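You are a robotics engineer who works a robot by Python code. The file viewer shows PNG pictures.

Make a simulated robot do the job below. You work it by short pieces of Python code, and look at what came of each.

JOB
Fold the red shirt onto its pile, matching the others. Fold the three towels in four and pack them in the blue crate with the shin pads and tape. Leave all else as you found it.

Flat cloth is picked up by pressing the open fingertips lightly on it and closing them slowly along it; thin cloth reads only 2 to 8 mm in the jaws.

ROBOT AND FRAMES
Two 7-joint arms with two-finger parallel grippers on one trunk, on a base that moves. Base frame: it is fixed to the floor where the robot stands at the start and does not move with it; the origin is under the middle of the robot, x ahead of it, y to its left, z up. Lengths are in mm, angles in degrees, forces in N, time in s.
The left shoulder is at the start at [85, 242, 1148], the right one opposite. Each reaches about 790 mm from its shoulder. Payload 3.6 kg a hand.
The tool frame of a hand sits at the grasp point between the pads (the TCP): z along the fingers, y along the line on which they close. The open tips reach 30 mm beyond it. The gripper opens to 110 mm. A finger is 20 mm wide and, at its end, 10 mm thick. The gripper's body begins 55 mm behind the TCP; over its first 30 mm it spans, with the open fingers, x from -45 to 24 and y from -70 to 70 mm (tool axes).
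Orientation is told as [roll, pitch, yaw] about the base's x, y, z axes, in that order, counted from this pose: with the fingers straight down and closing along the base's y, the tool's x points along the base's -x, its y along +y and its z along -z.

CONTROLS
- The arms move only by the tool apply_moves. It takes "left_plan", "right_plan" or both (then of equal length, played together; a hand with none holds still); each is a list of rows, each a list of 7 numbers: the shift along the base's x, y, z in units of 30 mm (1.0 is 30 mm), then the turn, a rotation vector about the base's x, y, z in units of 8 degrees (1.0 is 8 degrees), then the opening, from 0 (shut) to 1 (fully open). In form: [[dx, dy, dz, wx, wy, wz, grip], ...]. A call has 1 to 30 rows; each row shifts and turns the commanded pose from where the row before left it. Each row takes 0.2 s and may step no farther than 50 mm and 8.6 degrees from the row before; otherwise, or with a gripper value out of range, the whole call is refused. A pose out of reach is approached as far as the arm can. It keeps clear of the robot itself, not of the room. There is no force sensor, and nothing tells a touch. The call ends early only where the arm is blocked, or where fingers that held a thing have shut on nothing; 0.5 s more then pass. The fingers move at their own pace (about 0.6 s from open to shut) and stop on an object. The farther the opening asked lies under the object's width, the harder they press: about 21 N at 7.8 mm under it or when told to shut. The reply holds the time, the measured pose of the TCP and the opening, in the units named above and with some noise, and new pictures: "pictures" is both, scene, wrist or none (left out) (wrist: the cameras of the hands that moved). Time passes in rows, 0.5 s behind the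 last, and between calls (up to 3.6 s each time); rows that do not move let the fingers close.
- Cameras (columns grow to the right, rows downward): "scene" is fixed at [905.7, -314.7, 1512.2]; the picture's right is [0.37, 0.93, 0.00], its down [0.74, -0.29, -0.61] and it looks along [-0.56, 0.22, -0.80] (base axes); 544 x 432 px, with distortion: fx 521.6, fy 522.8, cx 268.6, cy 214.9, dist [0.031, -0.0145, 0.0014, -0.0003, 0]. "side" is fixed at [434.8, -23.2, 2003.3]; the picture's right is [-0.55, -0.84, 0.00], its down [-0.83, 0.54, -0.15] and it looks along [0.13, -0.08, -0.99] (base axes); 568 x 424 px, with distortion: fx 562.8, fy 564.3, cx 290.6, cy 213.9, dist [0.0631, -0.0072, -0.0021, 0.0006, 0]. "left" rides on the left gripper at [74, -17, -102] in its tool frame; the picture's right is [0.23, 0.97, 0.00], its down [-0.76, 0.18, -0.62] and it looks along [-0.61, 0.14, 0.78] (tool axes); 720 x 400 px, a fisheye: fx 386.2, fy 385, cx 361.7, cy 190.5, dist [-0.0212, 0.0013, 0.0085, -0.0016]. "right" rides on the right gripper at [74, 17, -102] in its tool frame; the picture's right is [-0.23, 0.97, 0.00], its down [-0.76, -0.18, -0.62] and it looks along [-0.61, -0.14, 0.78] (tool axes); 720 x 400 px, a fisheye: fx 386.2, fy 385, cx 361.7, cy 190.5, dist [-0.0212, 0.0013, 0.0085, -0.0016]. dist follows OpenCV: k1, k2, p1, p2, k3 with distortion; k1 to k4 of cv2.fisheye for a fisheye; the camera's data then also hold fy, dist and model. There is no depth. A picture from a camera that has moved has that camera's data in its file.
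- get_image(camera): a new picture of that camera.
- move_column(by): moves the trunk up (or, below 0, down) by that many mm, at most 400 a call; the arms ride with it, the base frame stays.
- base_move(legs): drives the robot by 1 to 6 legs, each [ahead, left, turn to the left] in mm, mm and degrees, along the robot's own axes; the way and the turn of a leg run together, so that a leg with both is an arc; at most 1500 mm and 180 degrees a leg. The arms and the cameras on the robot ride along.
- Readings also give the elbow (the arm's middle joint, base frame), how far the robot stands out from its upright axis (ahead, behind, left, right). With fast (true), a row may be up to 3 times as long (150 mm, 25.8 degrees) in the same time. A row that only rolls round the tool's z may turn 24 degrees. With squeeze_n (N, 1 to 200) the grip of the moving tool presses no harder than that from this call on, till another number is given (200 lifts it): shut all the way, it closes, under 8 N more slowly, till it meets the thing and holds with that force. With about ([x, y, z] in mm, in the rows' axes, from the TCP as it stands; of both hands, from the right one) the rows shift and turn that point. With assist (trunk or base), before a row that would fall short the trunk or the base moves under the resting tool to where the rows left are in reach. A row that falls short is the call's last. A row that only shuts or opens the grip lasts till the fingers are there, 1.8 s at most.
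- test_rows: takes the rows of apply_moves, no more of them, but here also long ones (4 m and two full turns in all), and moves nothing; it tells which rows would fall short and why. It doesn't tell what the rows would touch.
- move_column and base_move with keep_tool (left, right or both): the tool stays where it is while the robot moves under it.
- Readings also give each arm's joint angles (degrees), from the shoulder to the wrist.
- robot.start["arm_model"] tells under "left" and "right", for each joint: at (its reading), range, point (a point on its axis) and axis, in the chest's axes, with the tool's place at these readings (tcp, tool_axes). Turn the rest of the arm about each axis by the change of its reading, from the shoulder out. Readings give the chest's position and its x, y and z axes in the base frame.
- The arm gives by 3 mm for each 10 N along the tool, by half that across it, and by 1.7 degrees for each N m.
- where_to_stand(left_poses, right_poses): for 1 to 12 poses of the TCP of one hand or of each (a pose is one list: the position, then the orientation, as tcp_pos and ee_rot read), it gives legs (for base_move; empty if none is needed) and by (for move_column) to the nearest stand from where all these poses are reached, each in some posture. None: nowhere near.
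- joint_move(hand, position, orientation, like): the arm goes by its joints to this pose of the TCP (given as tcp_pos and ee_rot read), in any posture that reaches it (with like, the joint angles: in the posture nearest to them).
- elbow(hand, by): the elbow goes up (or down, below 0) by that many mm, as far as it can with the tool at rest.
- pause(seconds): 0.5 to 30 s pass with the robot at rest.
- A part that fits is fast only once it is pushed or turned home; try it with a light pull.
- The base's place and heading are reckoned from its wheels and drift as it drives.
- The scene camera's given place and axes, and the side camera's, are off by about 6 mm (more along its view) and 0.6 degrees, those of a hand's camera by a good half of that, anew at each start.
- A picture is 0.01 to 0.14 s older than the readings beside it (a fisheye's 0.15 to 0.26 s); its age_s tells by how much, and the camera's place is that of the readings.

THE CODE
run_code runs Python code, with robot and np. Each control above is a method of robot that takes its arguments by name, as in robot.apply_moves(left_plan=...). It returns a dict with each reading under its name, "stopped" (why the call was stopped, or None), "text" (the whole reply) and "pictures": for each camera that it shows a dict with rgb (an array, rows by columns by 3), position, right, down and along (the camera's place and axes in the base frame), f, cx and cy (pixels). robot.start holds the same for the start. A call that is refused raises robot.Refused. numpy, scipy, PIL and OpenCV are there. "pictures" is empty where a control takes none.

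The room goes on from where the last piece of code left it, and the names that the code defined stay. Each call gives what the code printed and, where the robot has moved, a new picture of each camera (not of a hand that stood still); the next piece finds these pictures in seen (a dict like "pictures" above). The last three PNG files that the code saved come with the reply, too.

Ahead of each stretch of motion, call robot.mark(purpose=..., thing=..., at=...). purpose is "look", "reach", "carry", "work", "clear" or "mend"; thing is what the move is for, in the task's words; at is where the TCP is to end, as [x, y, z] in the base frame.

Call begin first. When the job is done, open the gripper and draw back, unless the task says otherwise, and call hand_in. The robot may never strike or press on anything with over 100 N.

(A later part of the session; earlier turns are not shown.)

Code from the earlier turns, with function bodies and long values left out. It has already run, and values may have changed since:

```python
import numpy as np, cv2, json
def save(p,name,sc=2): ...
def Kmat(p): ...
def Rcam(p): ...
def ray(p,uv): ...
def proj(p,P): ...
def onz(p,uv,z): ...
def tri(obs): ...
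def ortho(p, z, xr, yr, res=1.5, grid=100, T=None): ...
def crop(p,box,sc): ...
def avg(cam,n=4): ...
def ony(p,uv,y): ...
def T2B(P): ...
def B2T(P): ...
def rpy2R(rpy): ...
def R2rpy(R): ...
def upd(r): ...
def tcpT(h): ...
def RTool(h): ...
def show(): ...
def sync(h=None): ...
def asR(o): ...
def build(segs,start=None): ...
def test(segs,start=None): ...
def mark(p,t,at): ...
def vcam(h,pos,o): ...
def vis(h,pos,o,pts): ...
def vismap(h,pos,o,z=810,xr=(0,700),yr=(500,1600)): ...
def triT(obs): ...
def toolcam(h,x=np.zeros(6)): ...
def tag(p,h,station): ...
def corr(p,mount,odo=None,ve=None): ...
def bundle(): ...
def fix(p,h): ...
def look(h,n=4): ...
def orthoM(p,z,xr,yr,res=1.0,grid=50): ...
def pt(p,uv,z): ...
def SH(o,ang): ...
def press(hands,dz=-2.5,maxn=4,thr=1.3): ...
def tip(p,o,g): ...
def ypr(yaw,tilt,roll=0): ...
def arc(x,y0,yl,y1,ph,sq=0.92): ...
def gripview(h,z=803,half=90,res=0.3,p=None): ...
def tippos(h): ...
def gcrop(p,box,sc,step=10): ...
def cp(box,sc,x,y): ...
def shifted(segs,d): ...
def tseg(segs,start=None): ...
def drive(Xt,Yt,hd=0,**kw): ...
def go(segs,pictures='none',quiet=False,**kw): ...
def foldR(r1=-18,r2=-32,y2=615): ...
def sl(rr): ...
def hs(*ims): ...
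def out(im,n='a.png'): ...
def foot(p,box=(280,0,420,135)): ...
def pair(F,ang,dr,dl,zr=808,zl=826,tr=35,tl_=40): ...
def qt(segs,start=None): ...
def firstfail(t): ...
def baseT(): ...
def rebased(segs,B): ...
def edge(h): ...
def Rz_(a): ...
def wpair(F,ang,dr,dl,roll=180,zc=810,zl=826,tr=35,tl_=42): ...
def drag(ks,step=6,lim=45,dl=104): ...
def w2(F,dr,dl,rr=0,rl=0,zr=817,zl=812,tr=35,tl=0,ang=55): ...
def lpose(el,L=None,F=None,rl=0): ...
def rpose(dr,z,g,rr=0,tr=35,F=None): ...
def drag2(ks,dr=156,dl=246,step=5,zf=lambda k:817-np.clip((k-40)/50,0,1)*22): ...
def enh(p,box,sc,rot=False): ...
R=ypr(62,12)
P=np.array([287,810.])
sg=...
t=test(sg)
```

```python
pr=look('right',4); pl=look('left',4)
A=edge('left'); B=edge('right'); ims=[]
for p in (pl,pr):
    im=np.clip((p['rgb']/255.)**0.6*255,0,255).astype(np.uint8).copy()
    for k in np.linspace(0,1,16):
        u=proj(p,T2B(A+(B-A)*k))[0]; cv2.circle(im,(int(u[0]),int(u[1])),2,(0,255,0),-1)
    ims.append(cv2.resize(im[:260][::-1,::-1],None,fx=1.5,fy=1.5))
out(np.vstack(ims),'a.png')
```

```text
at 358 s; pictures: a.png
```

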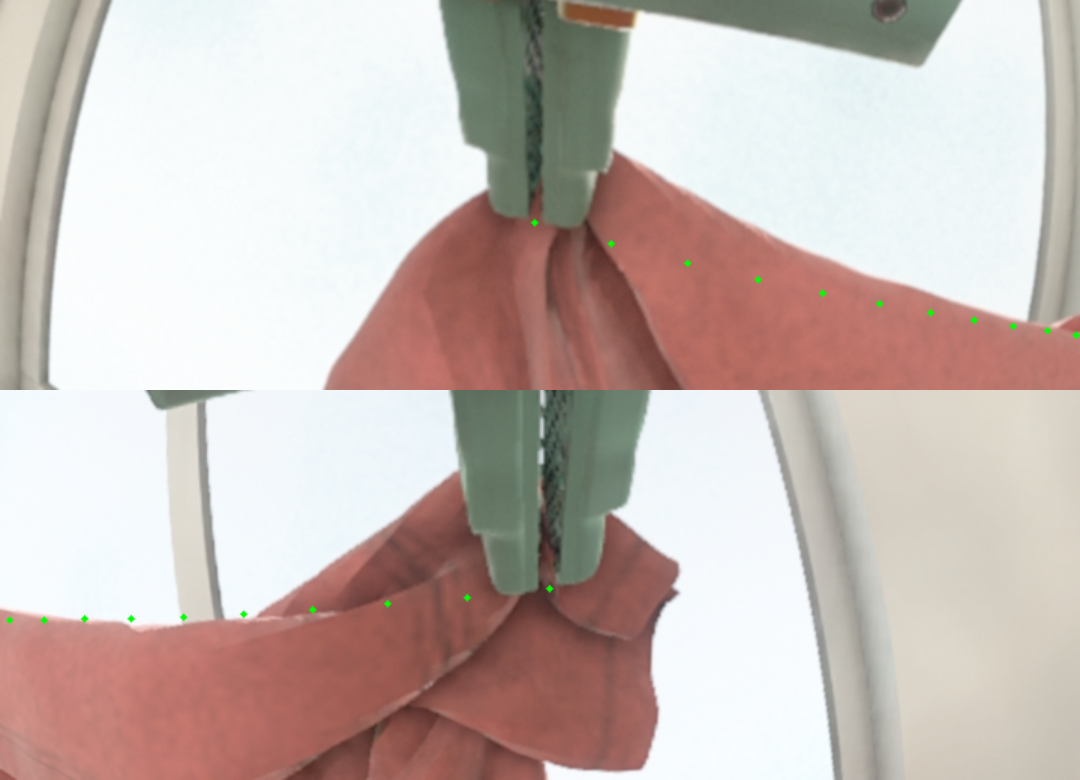

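```python
def lay(x,z,tilt,f,yl=958,yr=642,yaw=5):
    o=np.array([28*f,0,-28*(1-f)])
    return dict(left=tip([x,yl,z],ypr(-yaw,tilt),0),right=tip(np.array([x,yr,z])+o,ypr(yaw,tilt),0))
sg=[dict(lay(610,1300,62,0),step=30),dict(lay(585,1250,58,0),step=25),dict(lay(460,1140,45,0.1),step=30),dict(lay(335,1035,25,0.2),step=30),dict(lay(230,945,3,0.4),step=28),dict(lay(150,885,-15,0.7),step=25)]
fin=[dict(lay(103,845,-22,0.95),step=15),dict(lay(97,808,-22,1),step=10)]
print(qt(sg+fin))
t=test(sg)
if 'every row' in t:
    mark('mend','red shirt',fin[-1]['right'][0]); go(sg)
```

```text
every row is in reach
32 rows: every row is in reach
t 365.9 stopped None baseT [-191.7  826.8] -0.8 chest [368.2, 597.4, 1152.3]
left T [148.5 958.5 916. ] rpyT [-0.2 15.  -5. ] w 1.9 q [76.1, 38.2, -73.7, 126.7, 137.6, -130.4, 130.7] elbT [ 144. 1235. 1049.]
right T [169.  641.3 907.7] rpyT [-0.1 14.8  5.2] w 3.8 q [83.2, 46.3, -81.7, 123.5, 133.5, -121.3, 112.9] elbT [ 115.  375. 1083.]
 err left [-0.1  0.4 -0.4] [-0.2  0.   0.1]
 err right [ 0.8 -0.6 -0.3] [-0.1 -0.2  0.2]
at 366 s; pictures: scene, right, left, side
```

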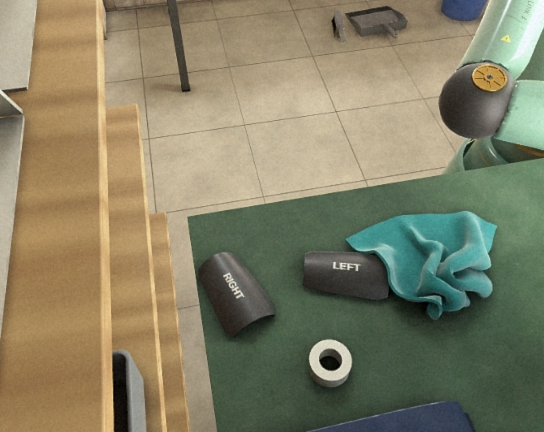

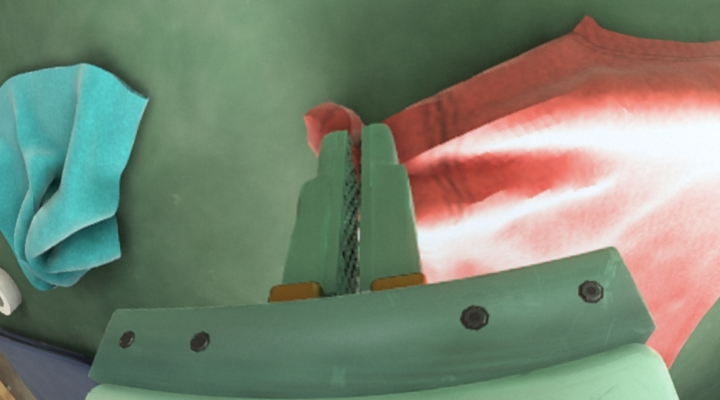

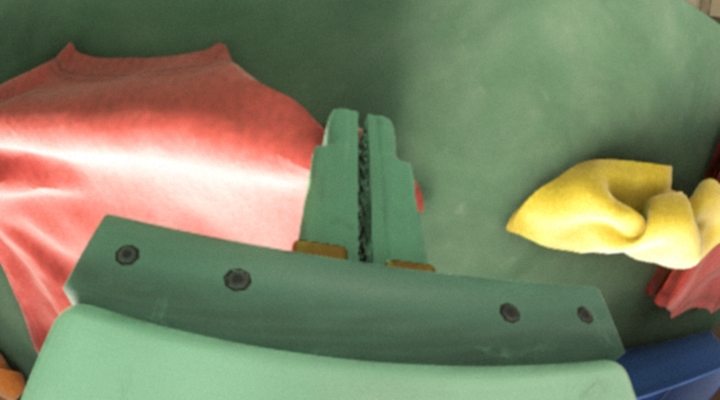

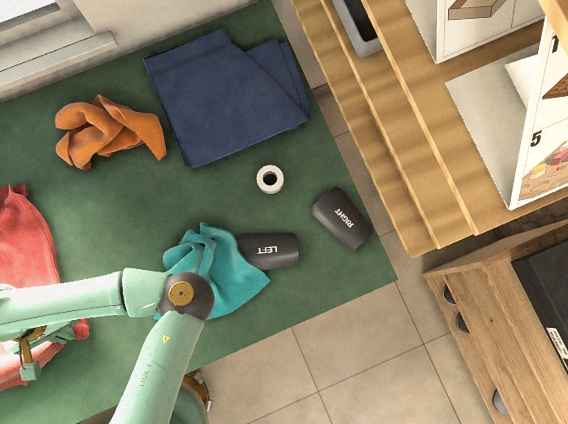

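```python
pr=look('right',3); pl=look('left',3); ps=look('side',3)
print(triT([(pl,(72,43)),(pr,(586,17))]))
out(orthoM(ps,803,(50,700),(500,900),0.8,50),'a.png')
```

```text
(array([112.5, 770.6, 811.5]), [0.4, 0.4])
at 366 s; pictures: a.png
```

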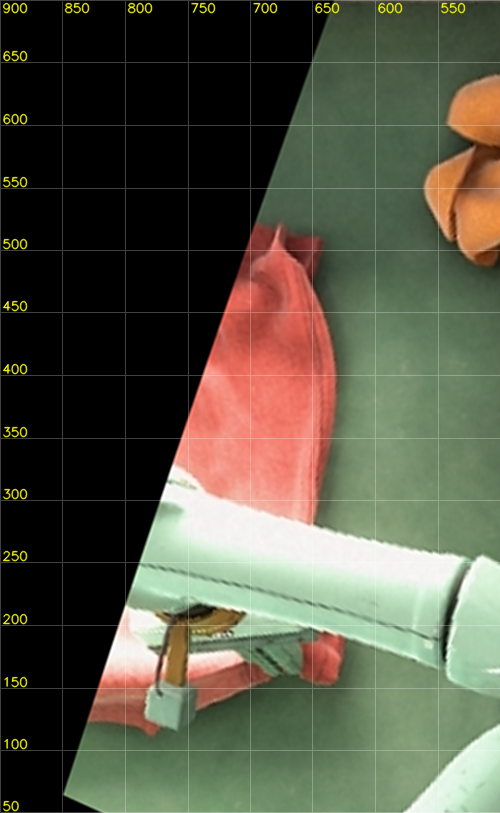

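```python
sg=[dict(lay(84,893,-20,0.75),step=17),dict(lay(84,876,-22,0.8),step=12),dict(lay(101,858,-22,0.85),step=14),dict(lay(117,836,-18,0.9),step=14),dict(lay(125,810,-12,1),step=14)]
t=test(sg)
if 'every row' in t:
    mark('mend','red shirt',sg[-1]['right'][0]); go(sg)
```

```text
12 rows: every row is in reach
t 368.9 stopped None baseT [-191.7  826.8] -0.8 chest [367.7, 597.4, 1151.6]
left T [122.7 958.6 841.3] rpyT [ 0.  12.2 -5.1] w 1.9 q [60.4, 38.4, -73.2, 129.2, 118.9, -129.7, 128.4] elbT [ 108. 1236.  986.]
right T [152.9 641.2 841.8] rpyT [ 0.  12.1  5. ] w 3.8 q [70.4, 47.0, -80.7, 125.0, 116.5, -116.6, 109.8] elbT [  93.  373. 1035.]
 err left [-0.8  0.4  0.3] [ 0.   0.2 -0.1]
 err right [ 1.4 -0.6  0.8] [-0.   0.1  0. ]
at 369 s; pictures: scene, right, left, side
```

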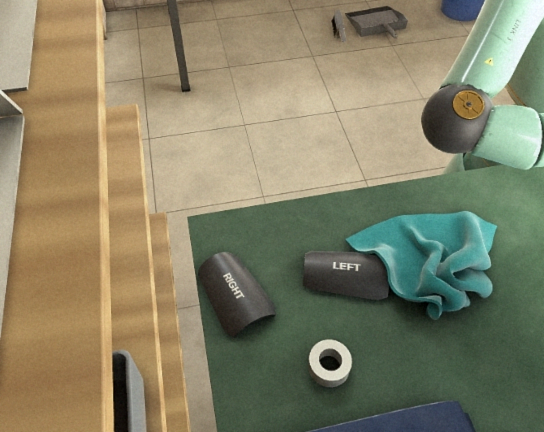

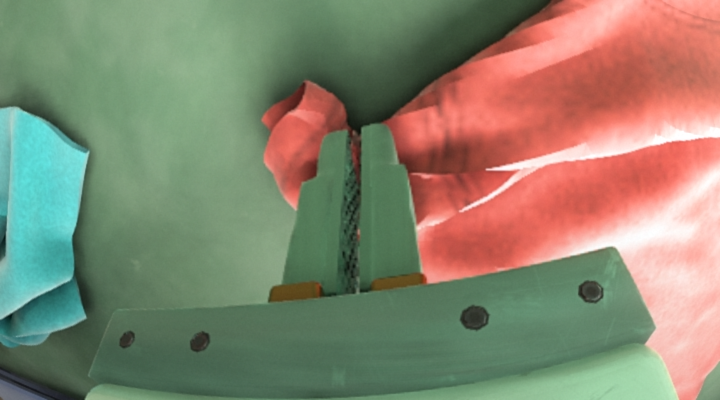

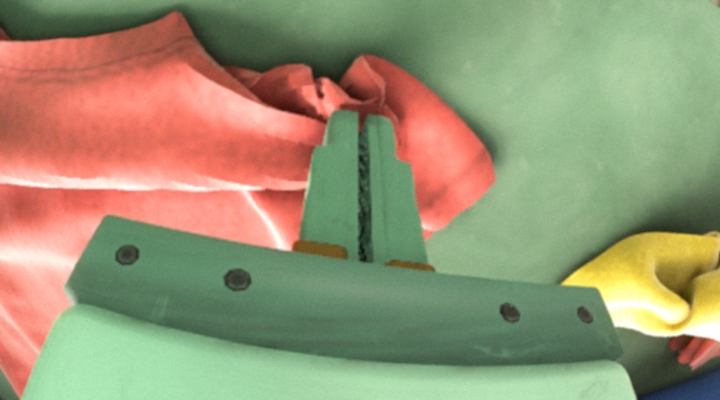

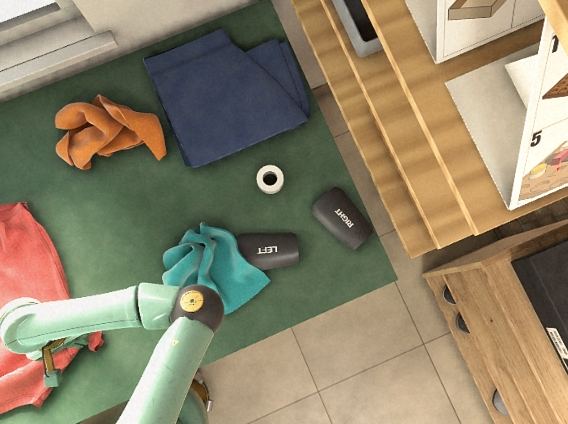

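```python
sg=[dict(left=(tcpT('left')+[0,0,2],None,0.25),right=(tcpT('right')+[0,0,2],None,0.25),n=2),
    dict(left=([130,960,900],ypr(-8,-10),0.6),right=([158,640,900],ypr(8,-10),0.6),step=30),
    dict(left=([215,960,1050],ypr(-25,-8),1),right=([215,660,1050],ypr(25,-8),1),step=40)]
t=test(sg)
if 'every row' in t:
    mark('clear','red shirt',sg[-1]['right'][0]); go(sg)
    pr=look('right',4); pl=look('left',4)
    out(hs(orthoM(pl,804,(0,620),(700,1130),0.8,50),orthoM(pr,804,(0,620),(520,950),0.8,50)),'a.png')
```

```text
9 rows: every row is in reach
t 371.3 stopped None baseT [-191.7  826.8] -0.8 chest [368.1, 597.3, 1152.1]
left T [ 214.5  960.2 1050.2] rpyT [ -0.2   8.  -24.8] w 109.9 q [106.0, 36.2, -79.3, 115.5, 155.8, -132.4, 106.9] elbT [ 168. 1225. 1180.]
right T [ 216.5  659.9 1050.5] rpyT [ 0.1  8.1 25. ] w 109.9 q [106.2, 39.5, -79.5, 115.4, 156.6, -134.1, 102.7] elbT [ 146.  404. 1180.]
 err left [-0.5  0.2  0.2] [-0.2  0.1  0.2]
 err right [ 1.5 -0.1  0.5] [ 0.   0.1 -0. ]
at 371 s; pictures: scene, right, left, side, a.png
```

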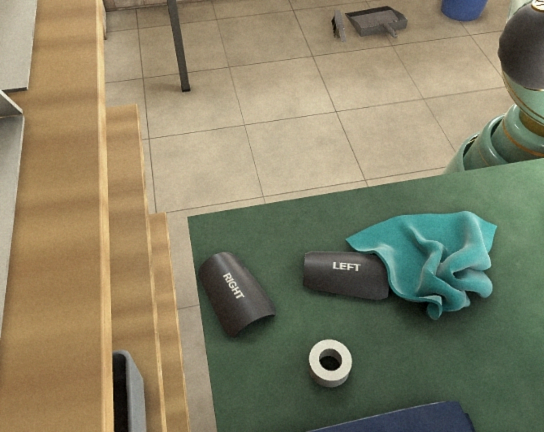

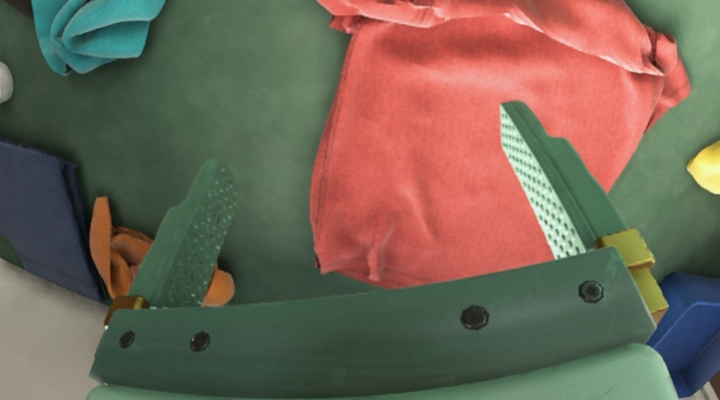

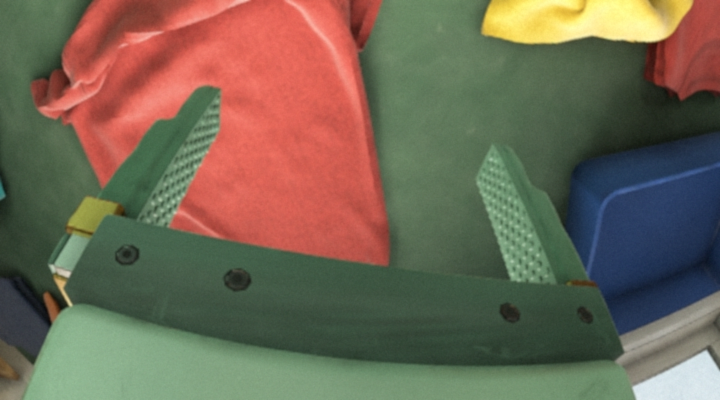

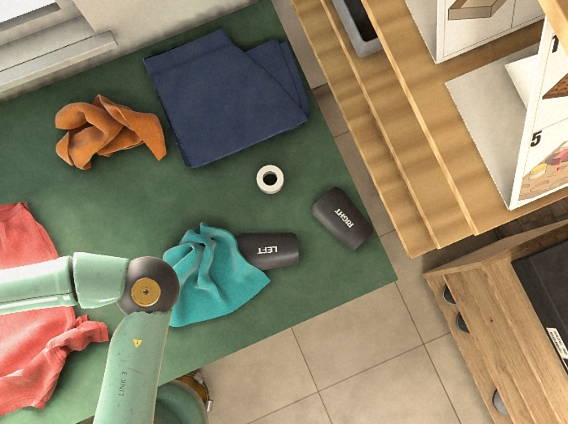

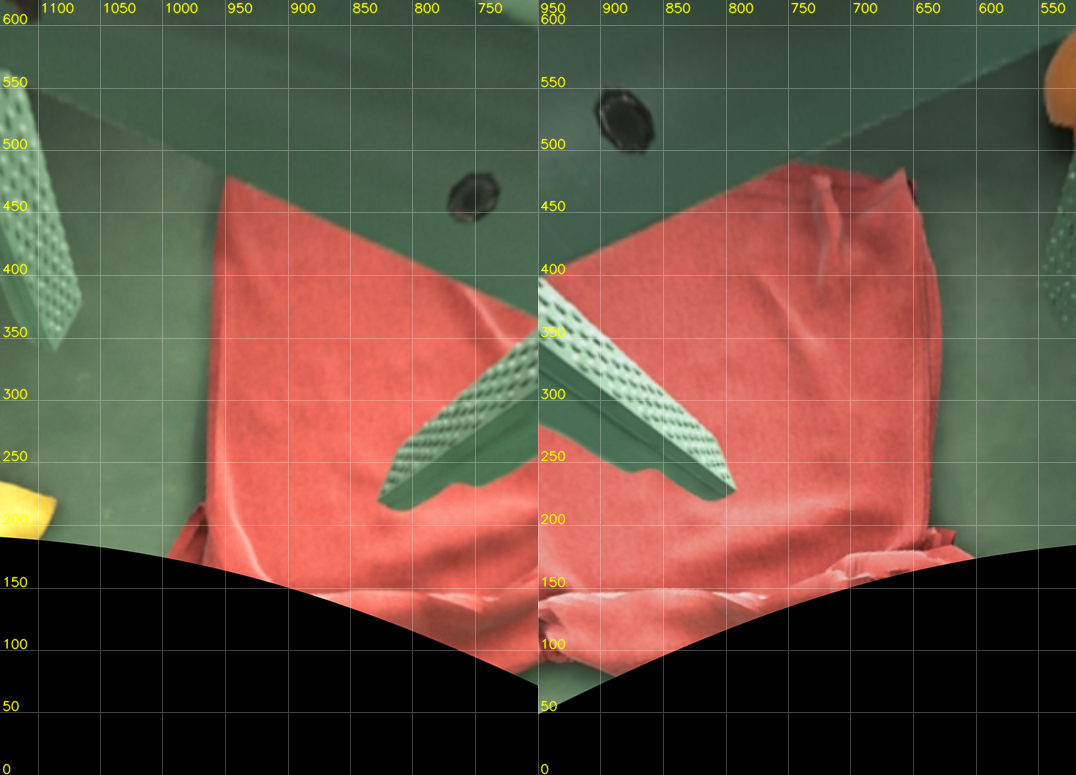

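```python
ps=look('side',4)
out(hs(gcrop(pr,(295,190,455,300),4,20),enh(pr,(295,190,455,300),4)),'a.png')
out(orthoM(ps,806,(0,300),(560,880),0.4,20),'b.png')
out(hs(gcrop(pr,(560,0,720,160),3,20),gcrop(pl,(10,0,170,160),3,20)),'c.png')
```

```text
at 371 s; pictures: a.png, b.png, c.png
```

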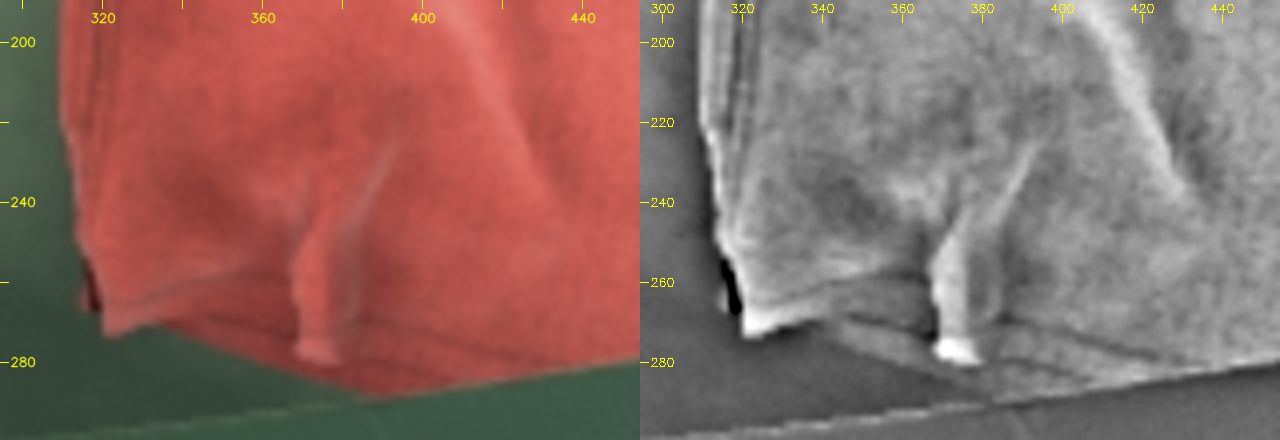

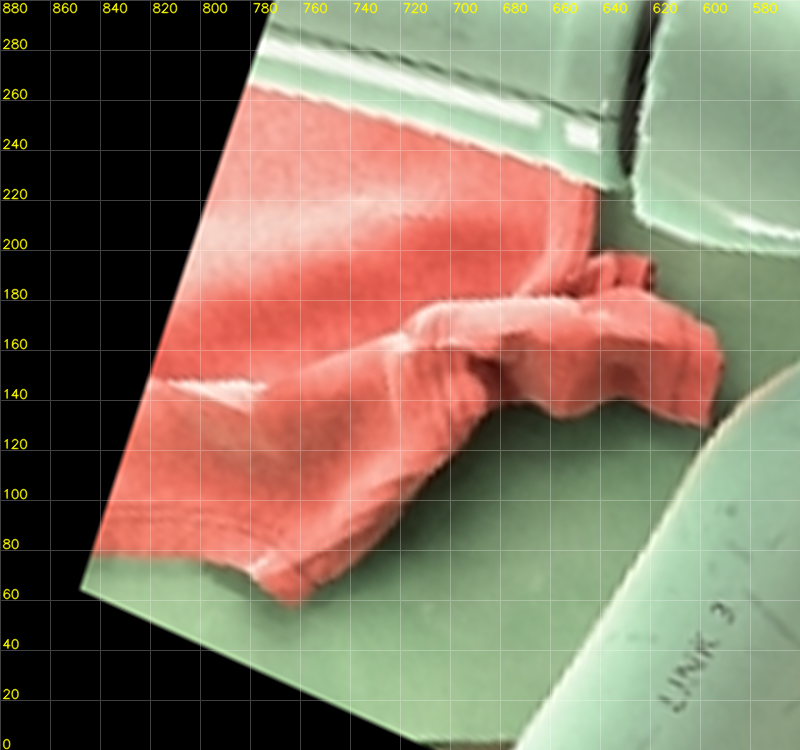

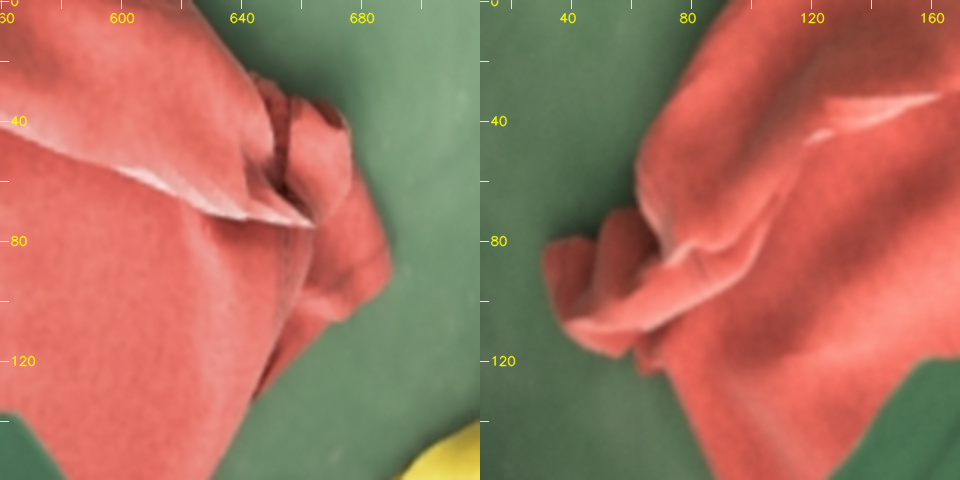

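```python
sg=[dict(left=tip([380,955,950],ypr(-10,8),0.7),right=tip([380,655,950],ypr(10,8),0.7),step=42),dict(left=tip([465,950,865],ypr(0,18),0.4),right=tip([455,655,865],ypr(0,18),0.4),step=35)]
fin=[dict(left=tip([470,940,802],ypr(0,20),0.4),right=tip([455,665,802],ypr(0,20),0.4)),dict(left=tip([545,975,812],ypr(0,35),0),right=tip([535,640,812],ypr(0,35),0))]
print(qt(sg+fin))
t=test(sg)
if 'every row' in t:
    mark('mend','red shirt, hem corners',fin[0]['right'][0]); go(sg)
    pr2=look('right',4); pl2=look('left',4)
    out(hs(orthoM(pl2,804,(400,580),(820,1020),0.35,20),orthoM(pr2,804,(400,580),(600,800),0.35,20)),'a.png')
```

```text
every row is in reach
9 rows: every row is in reach
t 373.7 stopped None baseT [-191.8  826.7] -0.8 chest [368.1, 597.4, 1151.4]
left T [463.6 951.  896.1] rpyT [ -0.1 -17.8  -0.2] w 44.2 q [78.0, 18.6, -63.7, 70.5, 83.9, -104.9, 77.8] elbT [ 186. 1138. 1044.]
right T [455.3 654.6 896.8] rpyT [ -0.  -17.7   0.1] w 44.2 q [76.9, 23.2, -62.6, 73.9, 85.2, -104.6, 74.4] elbT [ 168.  481. 1042.]
 err left [-1.2  1.  -0.4] [-0.1  0.2 -0.2]
 err right [ 0.6 -0.4  0.3] [-0.   0.3  0.1]
at 374 s; pictures: scene, right, left, side, a.png
```

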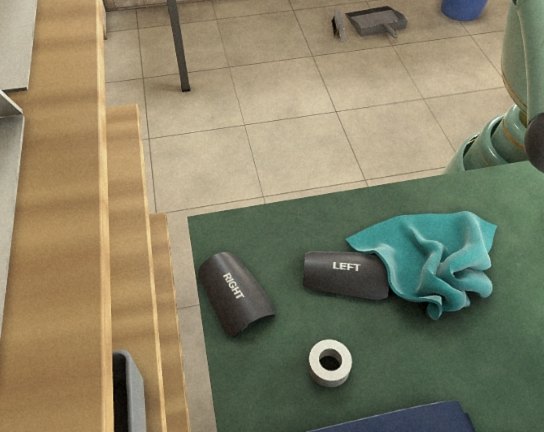

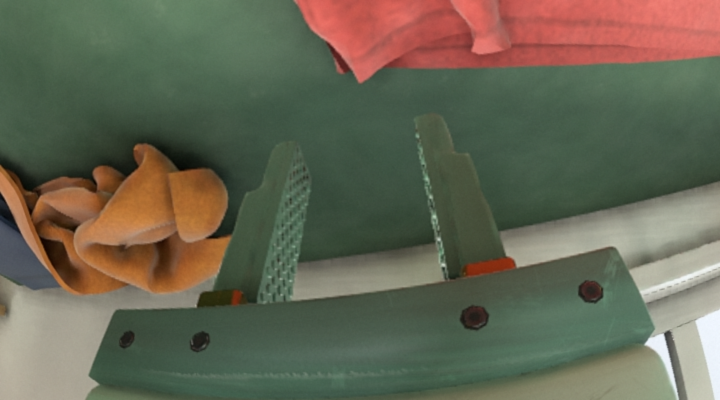

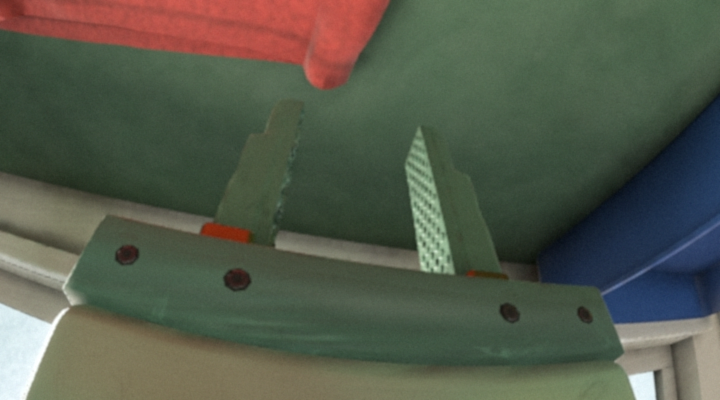

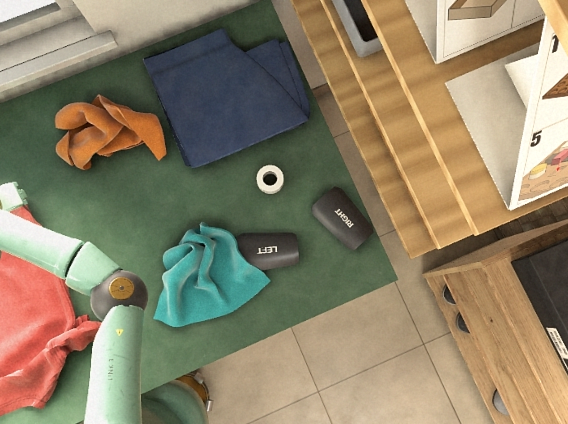

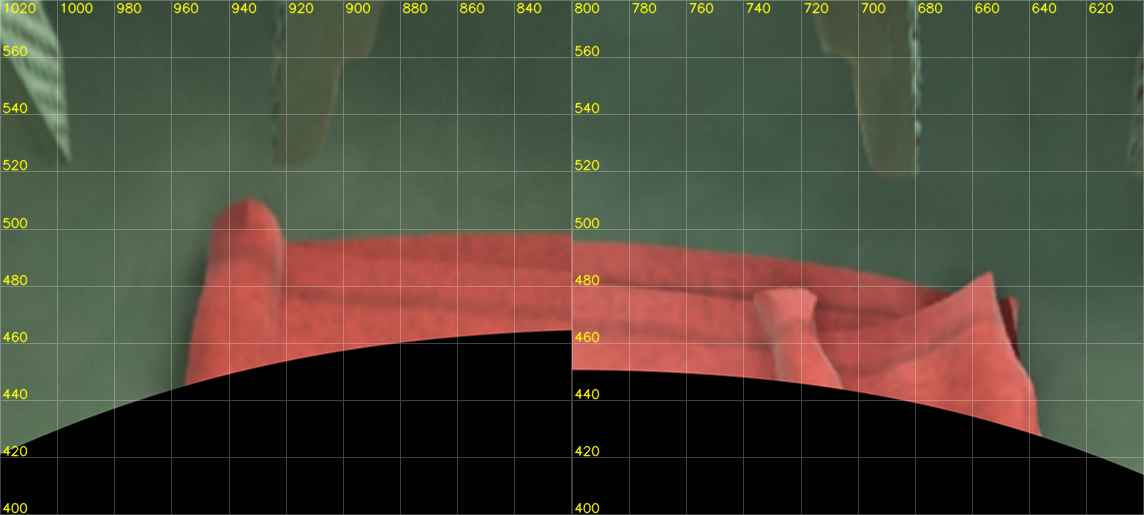

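```python
Rl=ypr(-3,18); Rr=ypr(8,18); PL=[474,936]; PR=[450,660]
sg=[dict(left=tip([*PL,828],Rl,46/110),right=tip([*PR,828],Rr,46/110),step=22),dict(left=tip([*PL,803],Rl,46/110),right=tip([*PR,803],Rr,46/110),step=13),
    dict(left=tip([*PL,803],Rl,0),right=tip([*PR,803],Rr,0),n=6),dict(left=tip([*PL,803],Rl,0),right=tip([*PR,803],Rr,0),n=1)]
t=test(sg)
if 'every row' in t:
    mark('mend','red shirt, hem corners',sg[-1]['right'][0]); go(sg)
```

```text
11 rows: every row is in reach
t 383.0 stopped None baseT [-191.7  826.8] -0.8 chest [368.0, 597.3, 1151.3]
left T [472.3 936.5 834.5] rpyT [ -0.  -18.1  -2.9] w 2.9 q [73.7, 14.1, -64.8, 61.5, 75.2, -93.4, 67.9] elbT [ 181. 1114. 1020.]
right T [450.9 659.8 834.5] rpyT [  0.1 -18.1   7.9] w 6.5 q [70.7, 22.6, -63.0, 71.3, 77.9, -93.8, 61.2] elbT [ 156.  485. 1011.]
 err left [-1.4  0.4  0. ] [-0.  -0.1  0.1]
 err right [ 1.1 -0.1  0. ] [ 0.1 -0.1 -0.1]
at 383 s; pictures: scene, right, left, side
```

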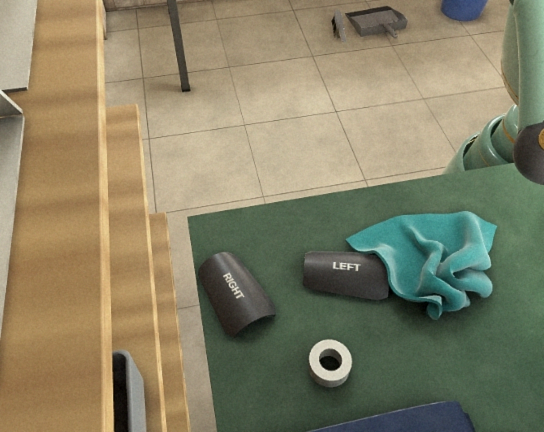

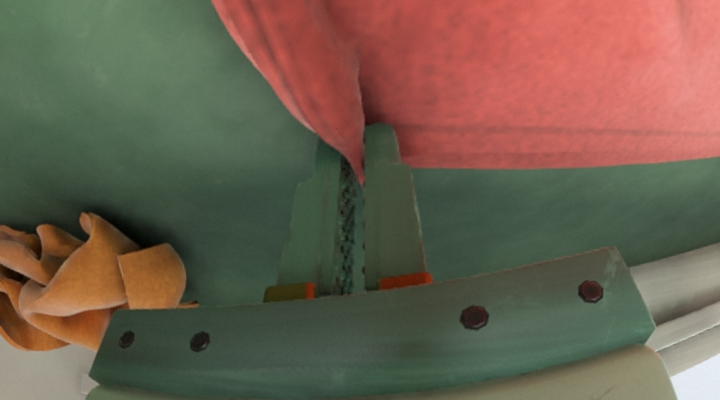

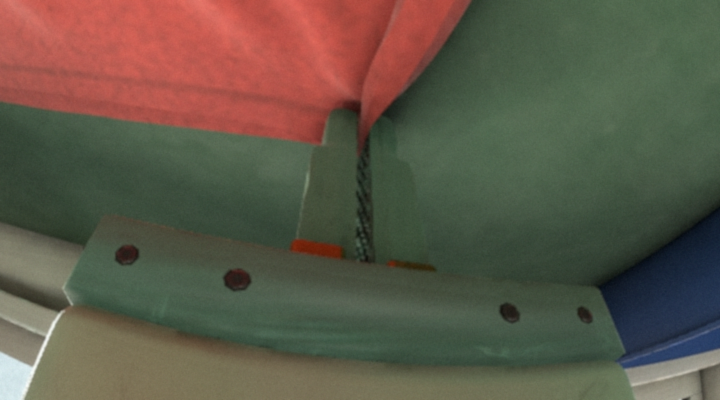

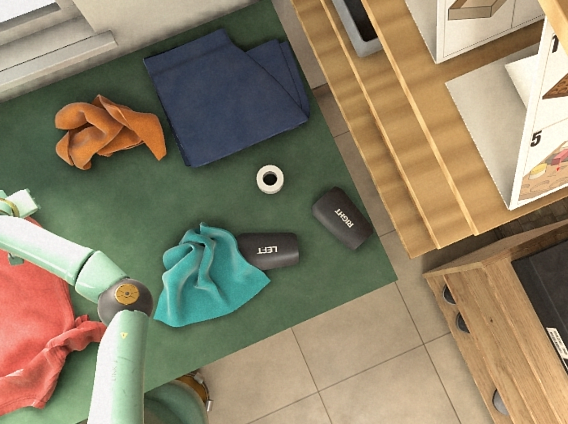

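```python
sg=[dict(left=tip([482,938,816],ypr(-2,20),0),right=tip([464,661,816],ypr(5,20),0),step=12),dict(left=tip([545,948,818],ypr(0,30),0),right=tip([540,668,818],ypr(0,30),0),step=16)]
t=test(sg)
if 'every row' in t:
    mark('mend','red shirt',sg[-1]['right'][0]); go(sg)
    ps=look('side',3); out(orthoM(ps,805,(0,600),(520,880),0.7,50),'b.png')
```

```text
7 rows: every row is in reach
t 385.0 stopped None baseT [-191.7  826.8] -0.8 chest [368.5, 597.1, 1151.3]
left T [537.4 948.9 848.5] rpyT [  0.2 -30.1  -0. ] w 2.6 q [76.7, 9.8, -64.8, 48.4, 62.1, -76.3, 60.3] elbT [ 190. 1091. 1034.]
right T [534.2 667.6 849.4] rpyT [ -0.4 -29.9   0.4] w 4.3 q [75.9, 11.9, -62.6, 49.7, 62.7, -76.3, 55.9] elbT [ 179.  541. 1031.]
 err left [-0.9  0.9 -0.2] [ 0.2 -0.1  0.1]
 err right [ 1.  -0.4  0.7] [-0.3  0.1  0.2]
at 385 s; pictures: scene, right, left, side, b.png
```

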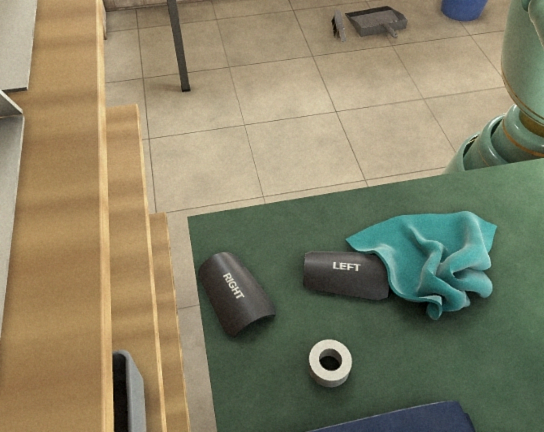

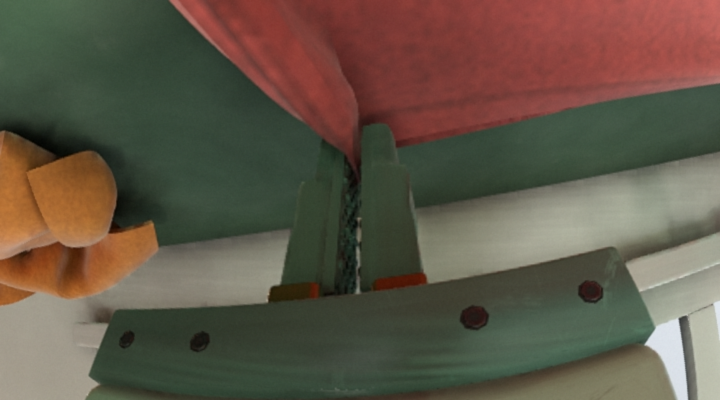

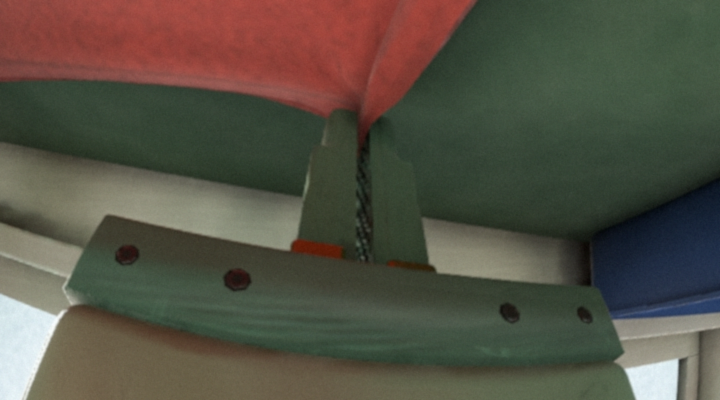

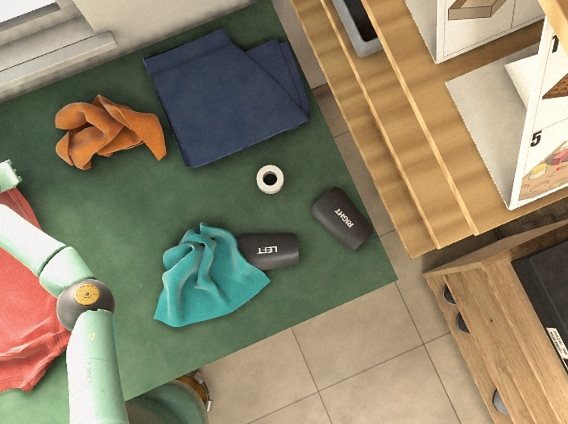

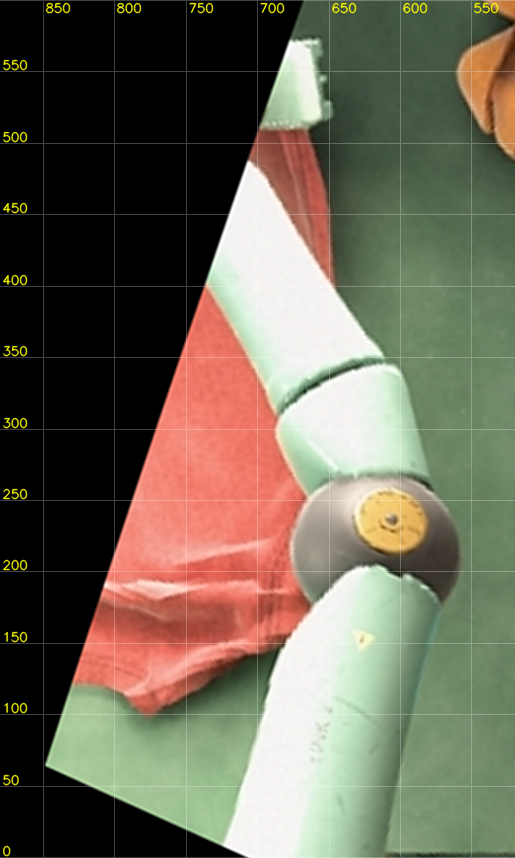

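```python
sg=[dict(left=tip([545,951,806],ypr(0,30),0),right=tip([540,665,806],ypr(0,30),0),step=12),
    dict(left=tip([545,957,806],ypr(0,30),0.4),right=tip([540,659,806],ypr(0,30),0.4),n=3),
    dict(left=tip([528,962,865],ypr(0,25),0.5),right=tip([523,654,865],ypr(0,25),0.5),step=30),
    dict(left=([330,1000,980],ypr(-25,5),0.8),right=([330,625,980],ypr(25,5),0.8),step=45),
    dict(left=([215,1010,975],ypr(-45,-10),0.8),right=([215,610,975],ypr(45,-10),0.8),step=40)]
t=test(sg)
if 'every row' in t:
    mark('mend','red shirt, sleeves',sg[-1]['right'][0]); go(sg)
    pr=look('right',4); pl=look('left',4)
    out(hs(orthoM(pl,805,(60,420),(820,1130),0.55,20),orthoM(pr,805,(60,420),(520,830),0.55,20)),'a.png')
```

```text
16 rows: every row is in reach
t 388.9 stopped None baseT [-191.7  826.8] -0.8 chest [367.8, 597.4, 1151.9]
left T [ 214.3 1011.3  975.1] rpyT [ -0.1  10.  -44.9] w 87.8 q [92.5, 43.8, -78.0, 120.7, 145.0, -135.9, 84.4] elbT [ 145. 1260. 1121.]
right T [215.7 609.5 975.8] rpyT [ 0.   9.9 44.7] w 87.8 q [92.4, 47.1, -77.7, 120.1, 144.6, -136.6, 79.2] elbT [ 120.  371. 1123.]
 err left [-0.7  1.3  0.1] [-0.1  0.1  0.1]
 err right [ 0.7 -0.5  0.8] [ 0.1 -0.1 -0.3]
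at 389 s; pictures: scene, right, left, side, a.png
```

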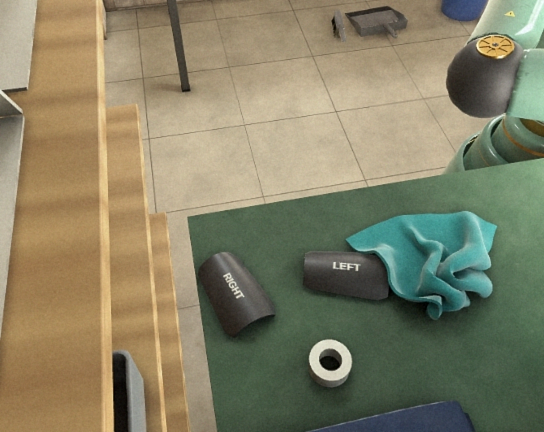

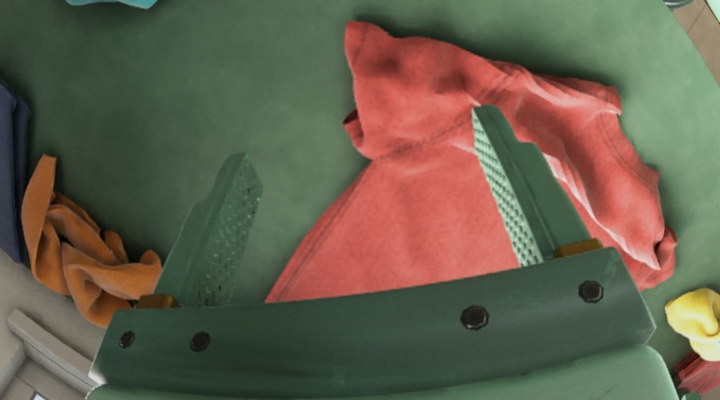

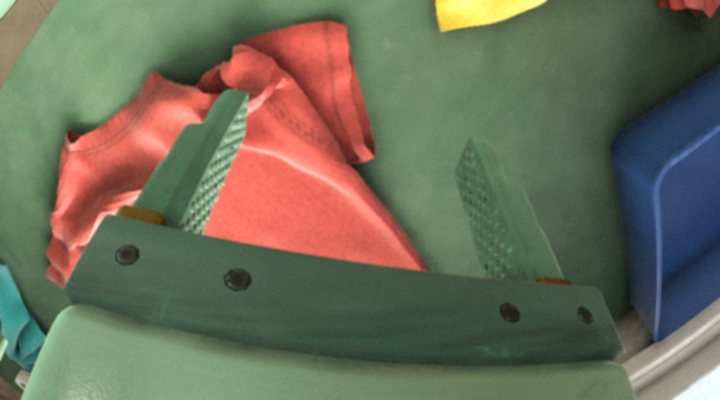

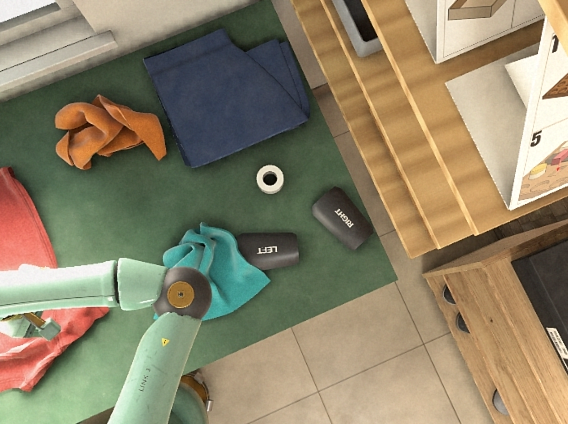

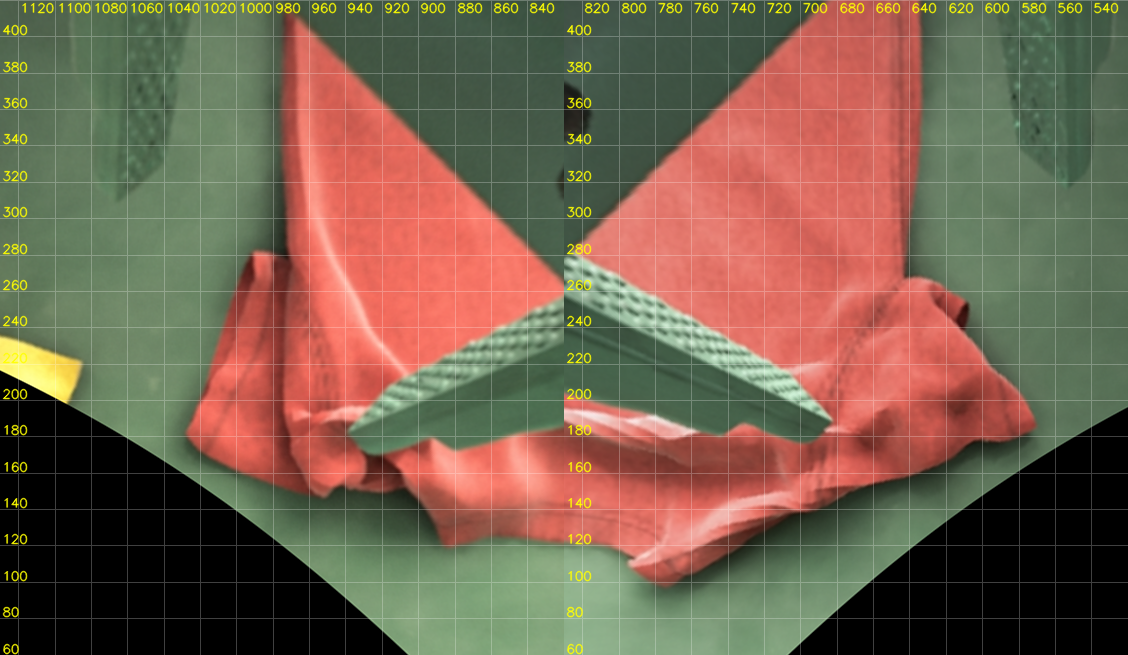

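```python
Rl=ypr(-20,0); Rr=ypr(-15,0)
sg=[dict(left=tip([195,1010,900],ypr(-28,-4),0.5),right=tip([197,595,900],ypr(8,-4),0.5),step=30),dict(left=tip([189,1008,845],Rl,40/110),right=tip([191,589,845],Rr,44/110),step=25)]
fin=[dict(left=tip([189,1008,801],Rl,0),right=tip([191,589,801],Rr,0)),dict(left=tip([165,1065,815],Rl,0),right=tip([165,545,815],Rr,0))]
print(qt(sg+fin))
t=test(sg)
if 'every row' in t:
    mark('mend','red shirt, sleeves',fin[0]['right'][0]); go(sg)
    pr2=look('right',4); pl2=look('left',4)
    out(hs(orthoM(pl2,804,(120,300),(930,1090),0.3,20),orthoM(pr2,804,(120,300),(530,690),0.3,20)),'a.png')
```

```text
every row is in reach
8 rows: every row is in reach
t 391.0 stopped None baseT [-191.7  826.8] -0.8 chest [368.1, 597.3, 1152.1]
left T [ 188.  1009.8  873.9] rpyT [  0.1  -0.1 -19.9] w 39.6 q [70.4, 49.8, -74.6, 130.3, 110.1, -118.3, 97.8] elbT [ 100. 1284. 1044.]
right T [191.9 589.2 875.1] rpyT [  0.    0.2 -15.2] w 43.7 q [76.5, 58.4, -80.3, 128.9, 108.6, -108.6, 118.7] elbT [  61.  331. 1077.]
 err left [-1.   1.8 -1.1] [ 0.1 -0.1  0.1]
 err right [0.9 0.2 0.1] [ 0.1  0.2 -0.2]
at 391 s; pictures: scene, right, left, side, a.png
```

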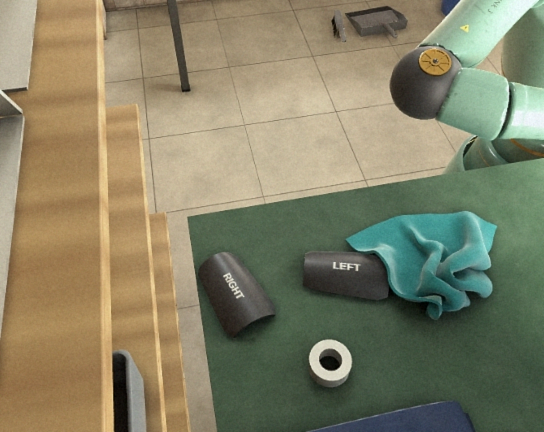

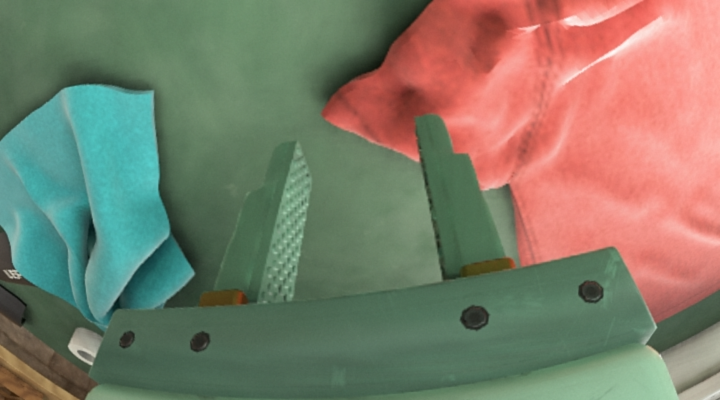

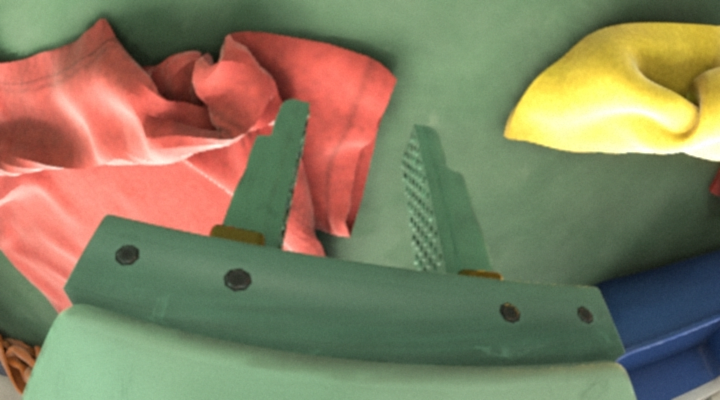

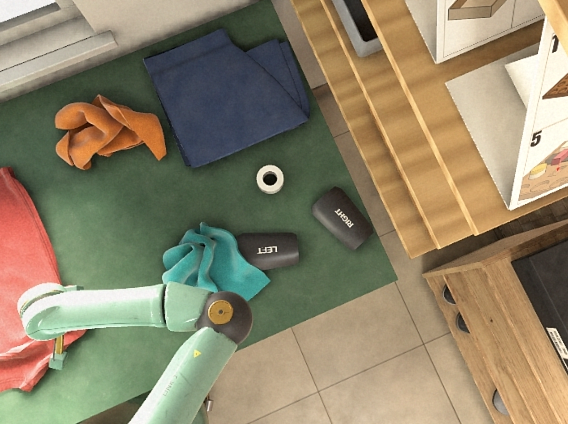

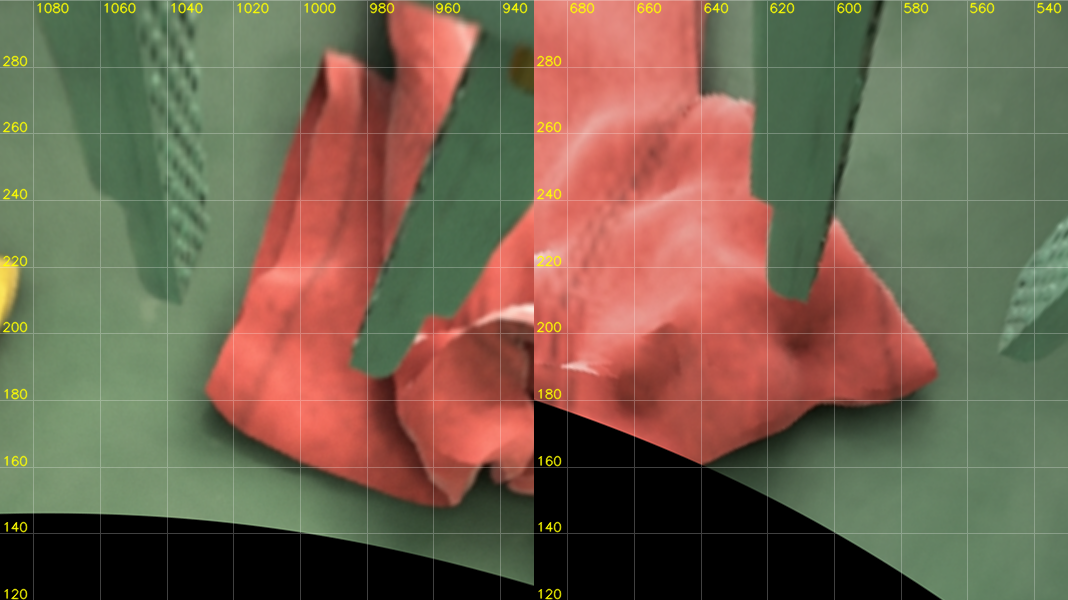

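```python
PL=[187,1011]; PR=[192,587]
sg=[dict(left=tip([*PL,815],Rl,44/110),right=tip([*PR,815],Rr,46/110),step=16),dict(left=tip([*PL,802],Rl,44/110),right=tip([*PR,801.5],Rr,46/110),step=8),
    dict(left=tip([185,1005,802],Rl,0),right=tip([193,592,801.5],Rr,0),n=6),dict(left=(None,None,0),right=(None,None,0),n=1)]
mark('mend','red shirt, sleeves',sg[-2]['right'][0]); go(sg)
```

```text
t 393.4 stopped None baseT [-191.7  826.8] -0.8 chest [367.7, 597.6, 1152.1]
left T [ 184.8 1007.6  832.4] rpyT [ -0.   -0.1 -20. ] w 3.8 q [63.8, 48.7, -75.4, 127.7, 100.6, -114.2, 93.7] elbT [  89. 1280. 1019.]
right T [193.8 592.2 833.5] rpyT [  0.1   0.1 -14.9] w 3.6 q [70.4, 56.6, -81.3, 125.5, 99.8, -103.8, 115.0] elbT [  59.  337. 1055.]
 err left [-0.2  2.6  0.4] [-0.  -0.1  0. ]
 err right [0.8 0.2 2. ] [0.1 0.1 0.1]
at 393 s; pictures: scene, right, left, side
```

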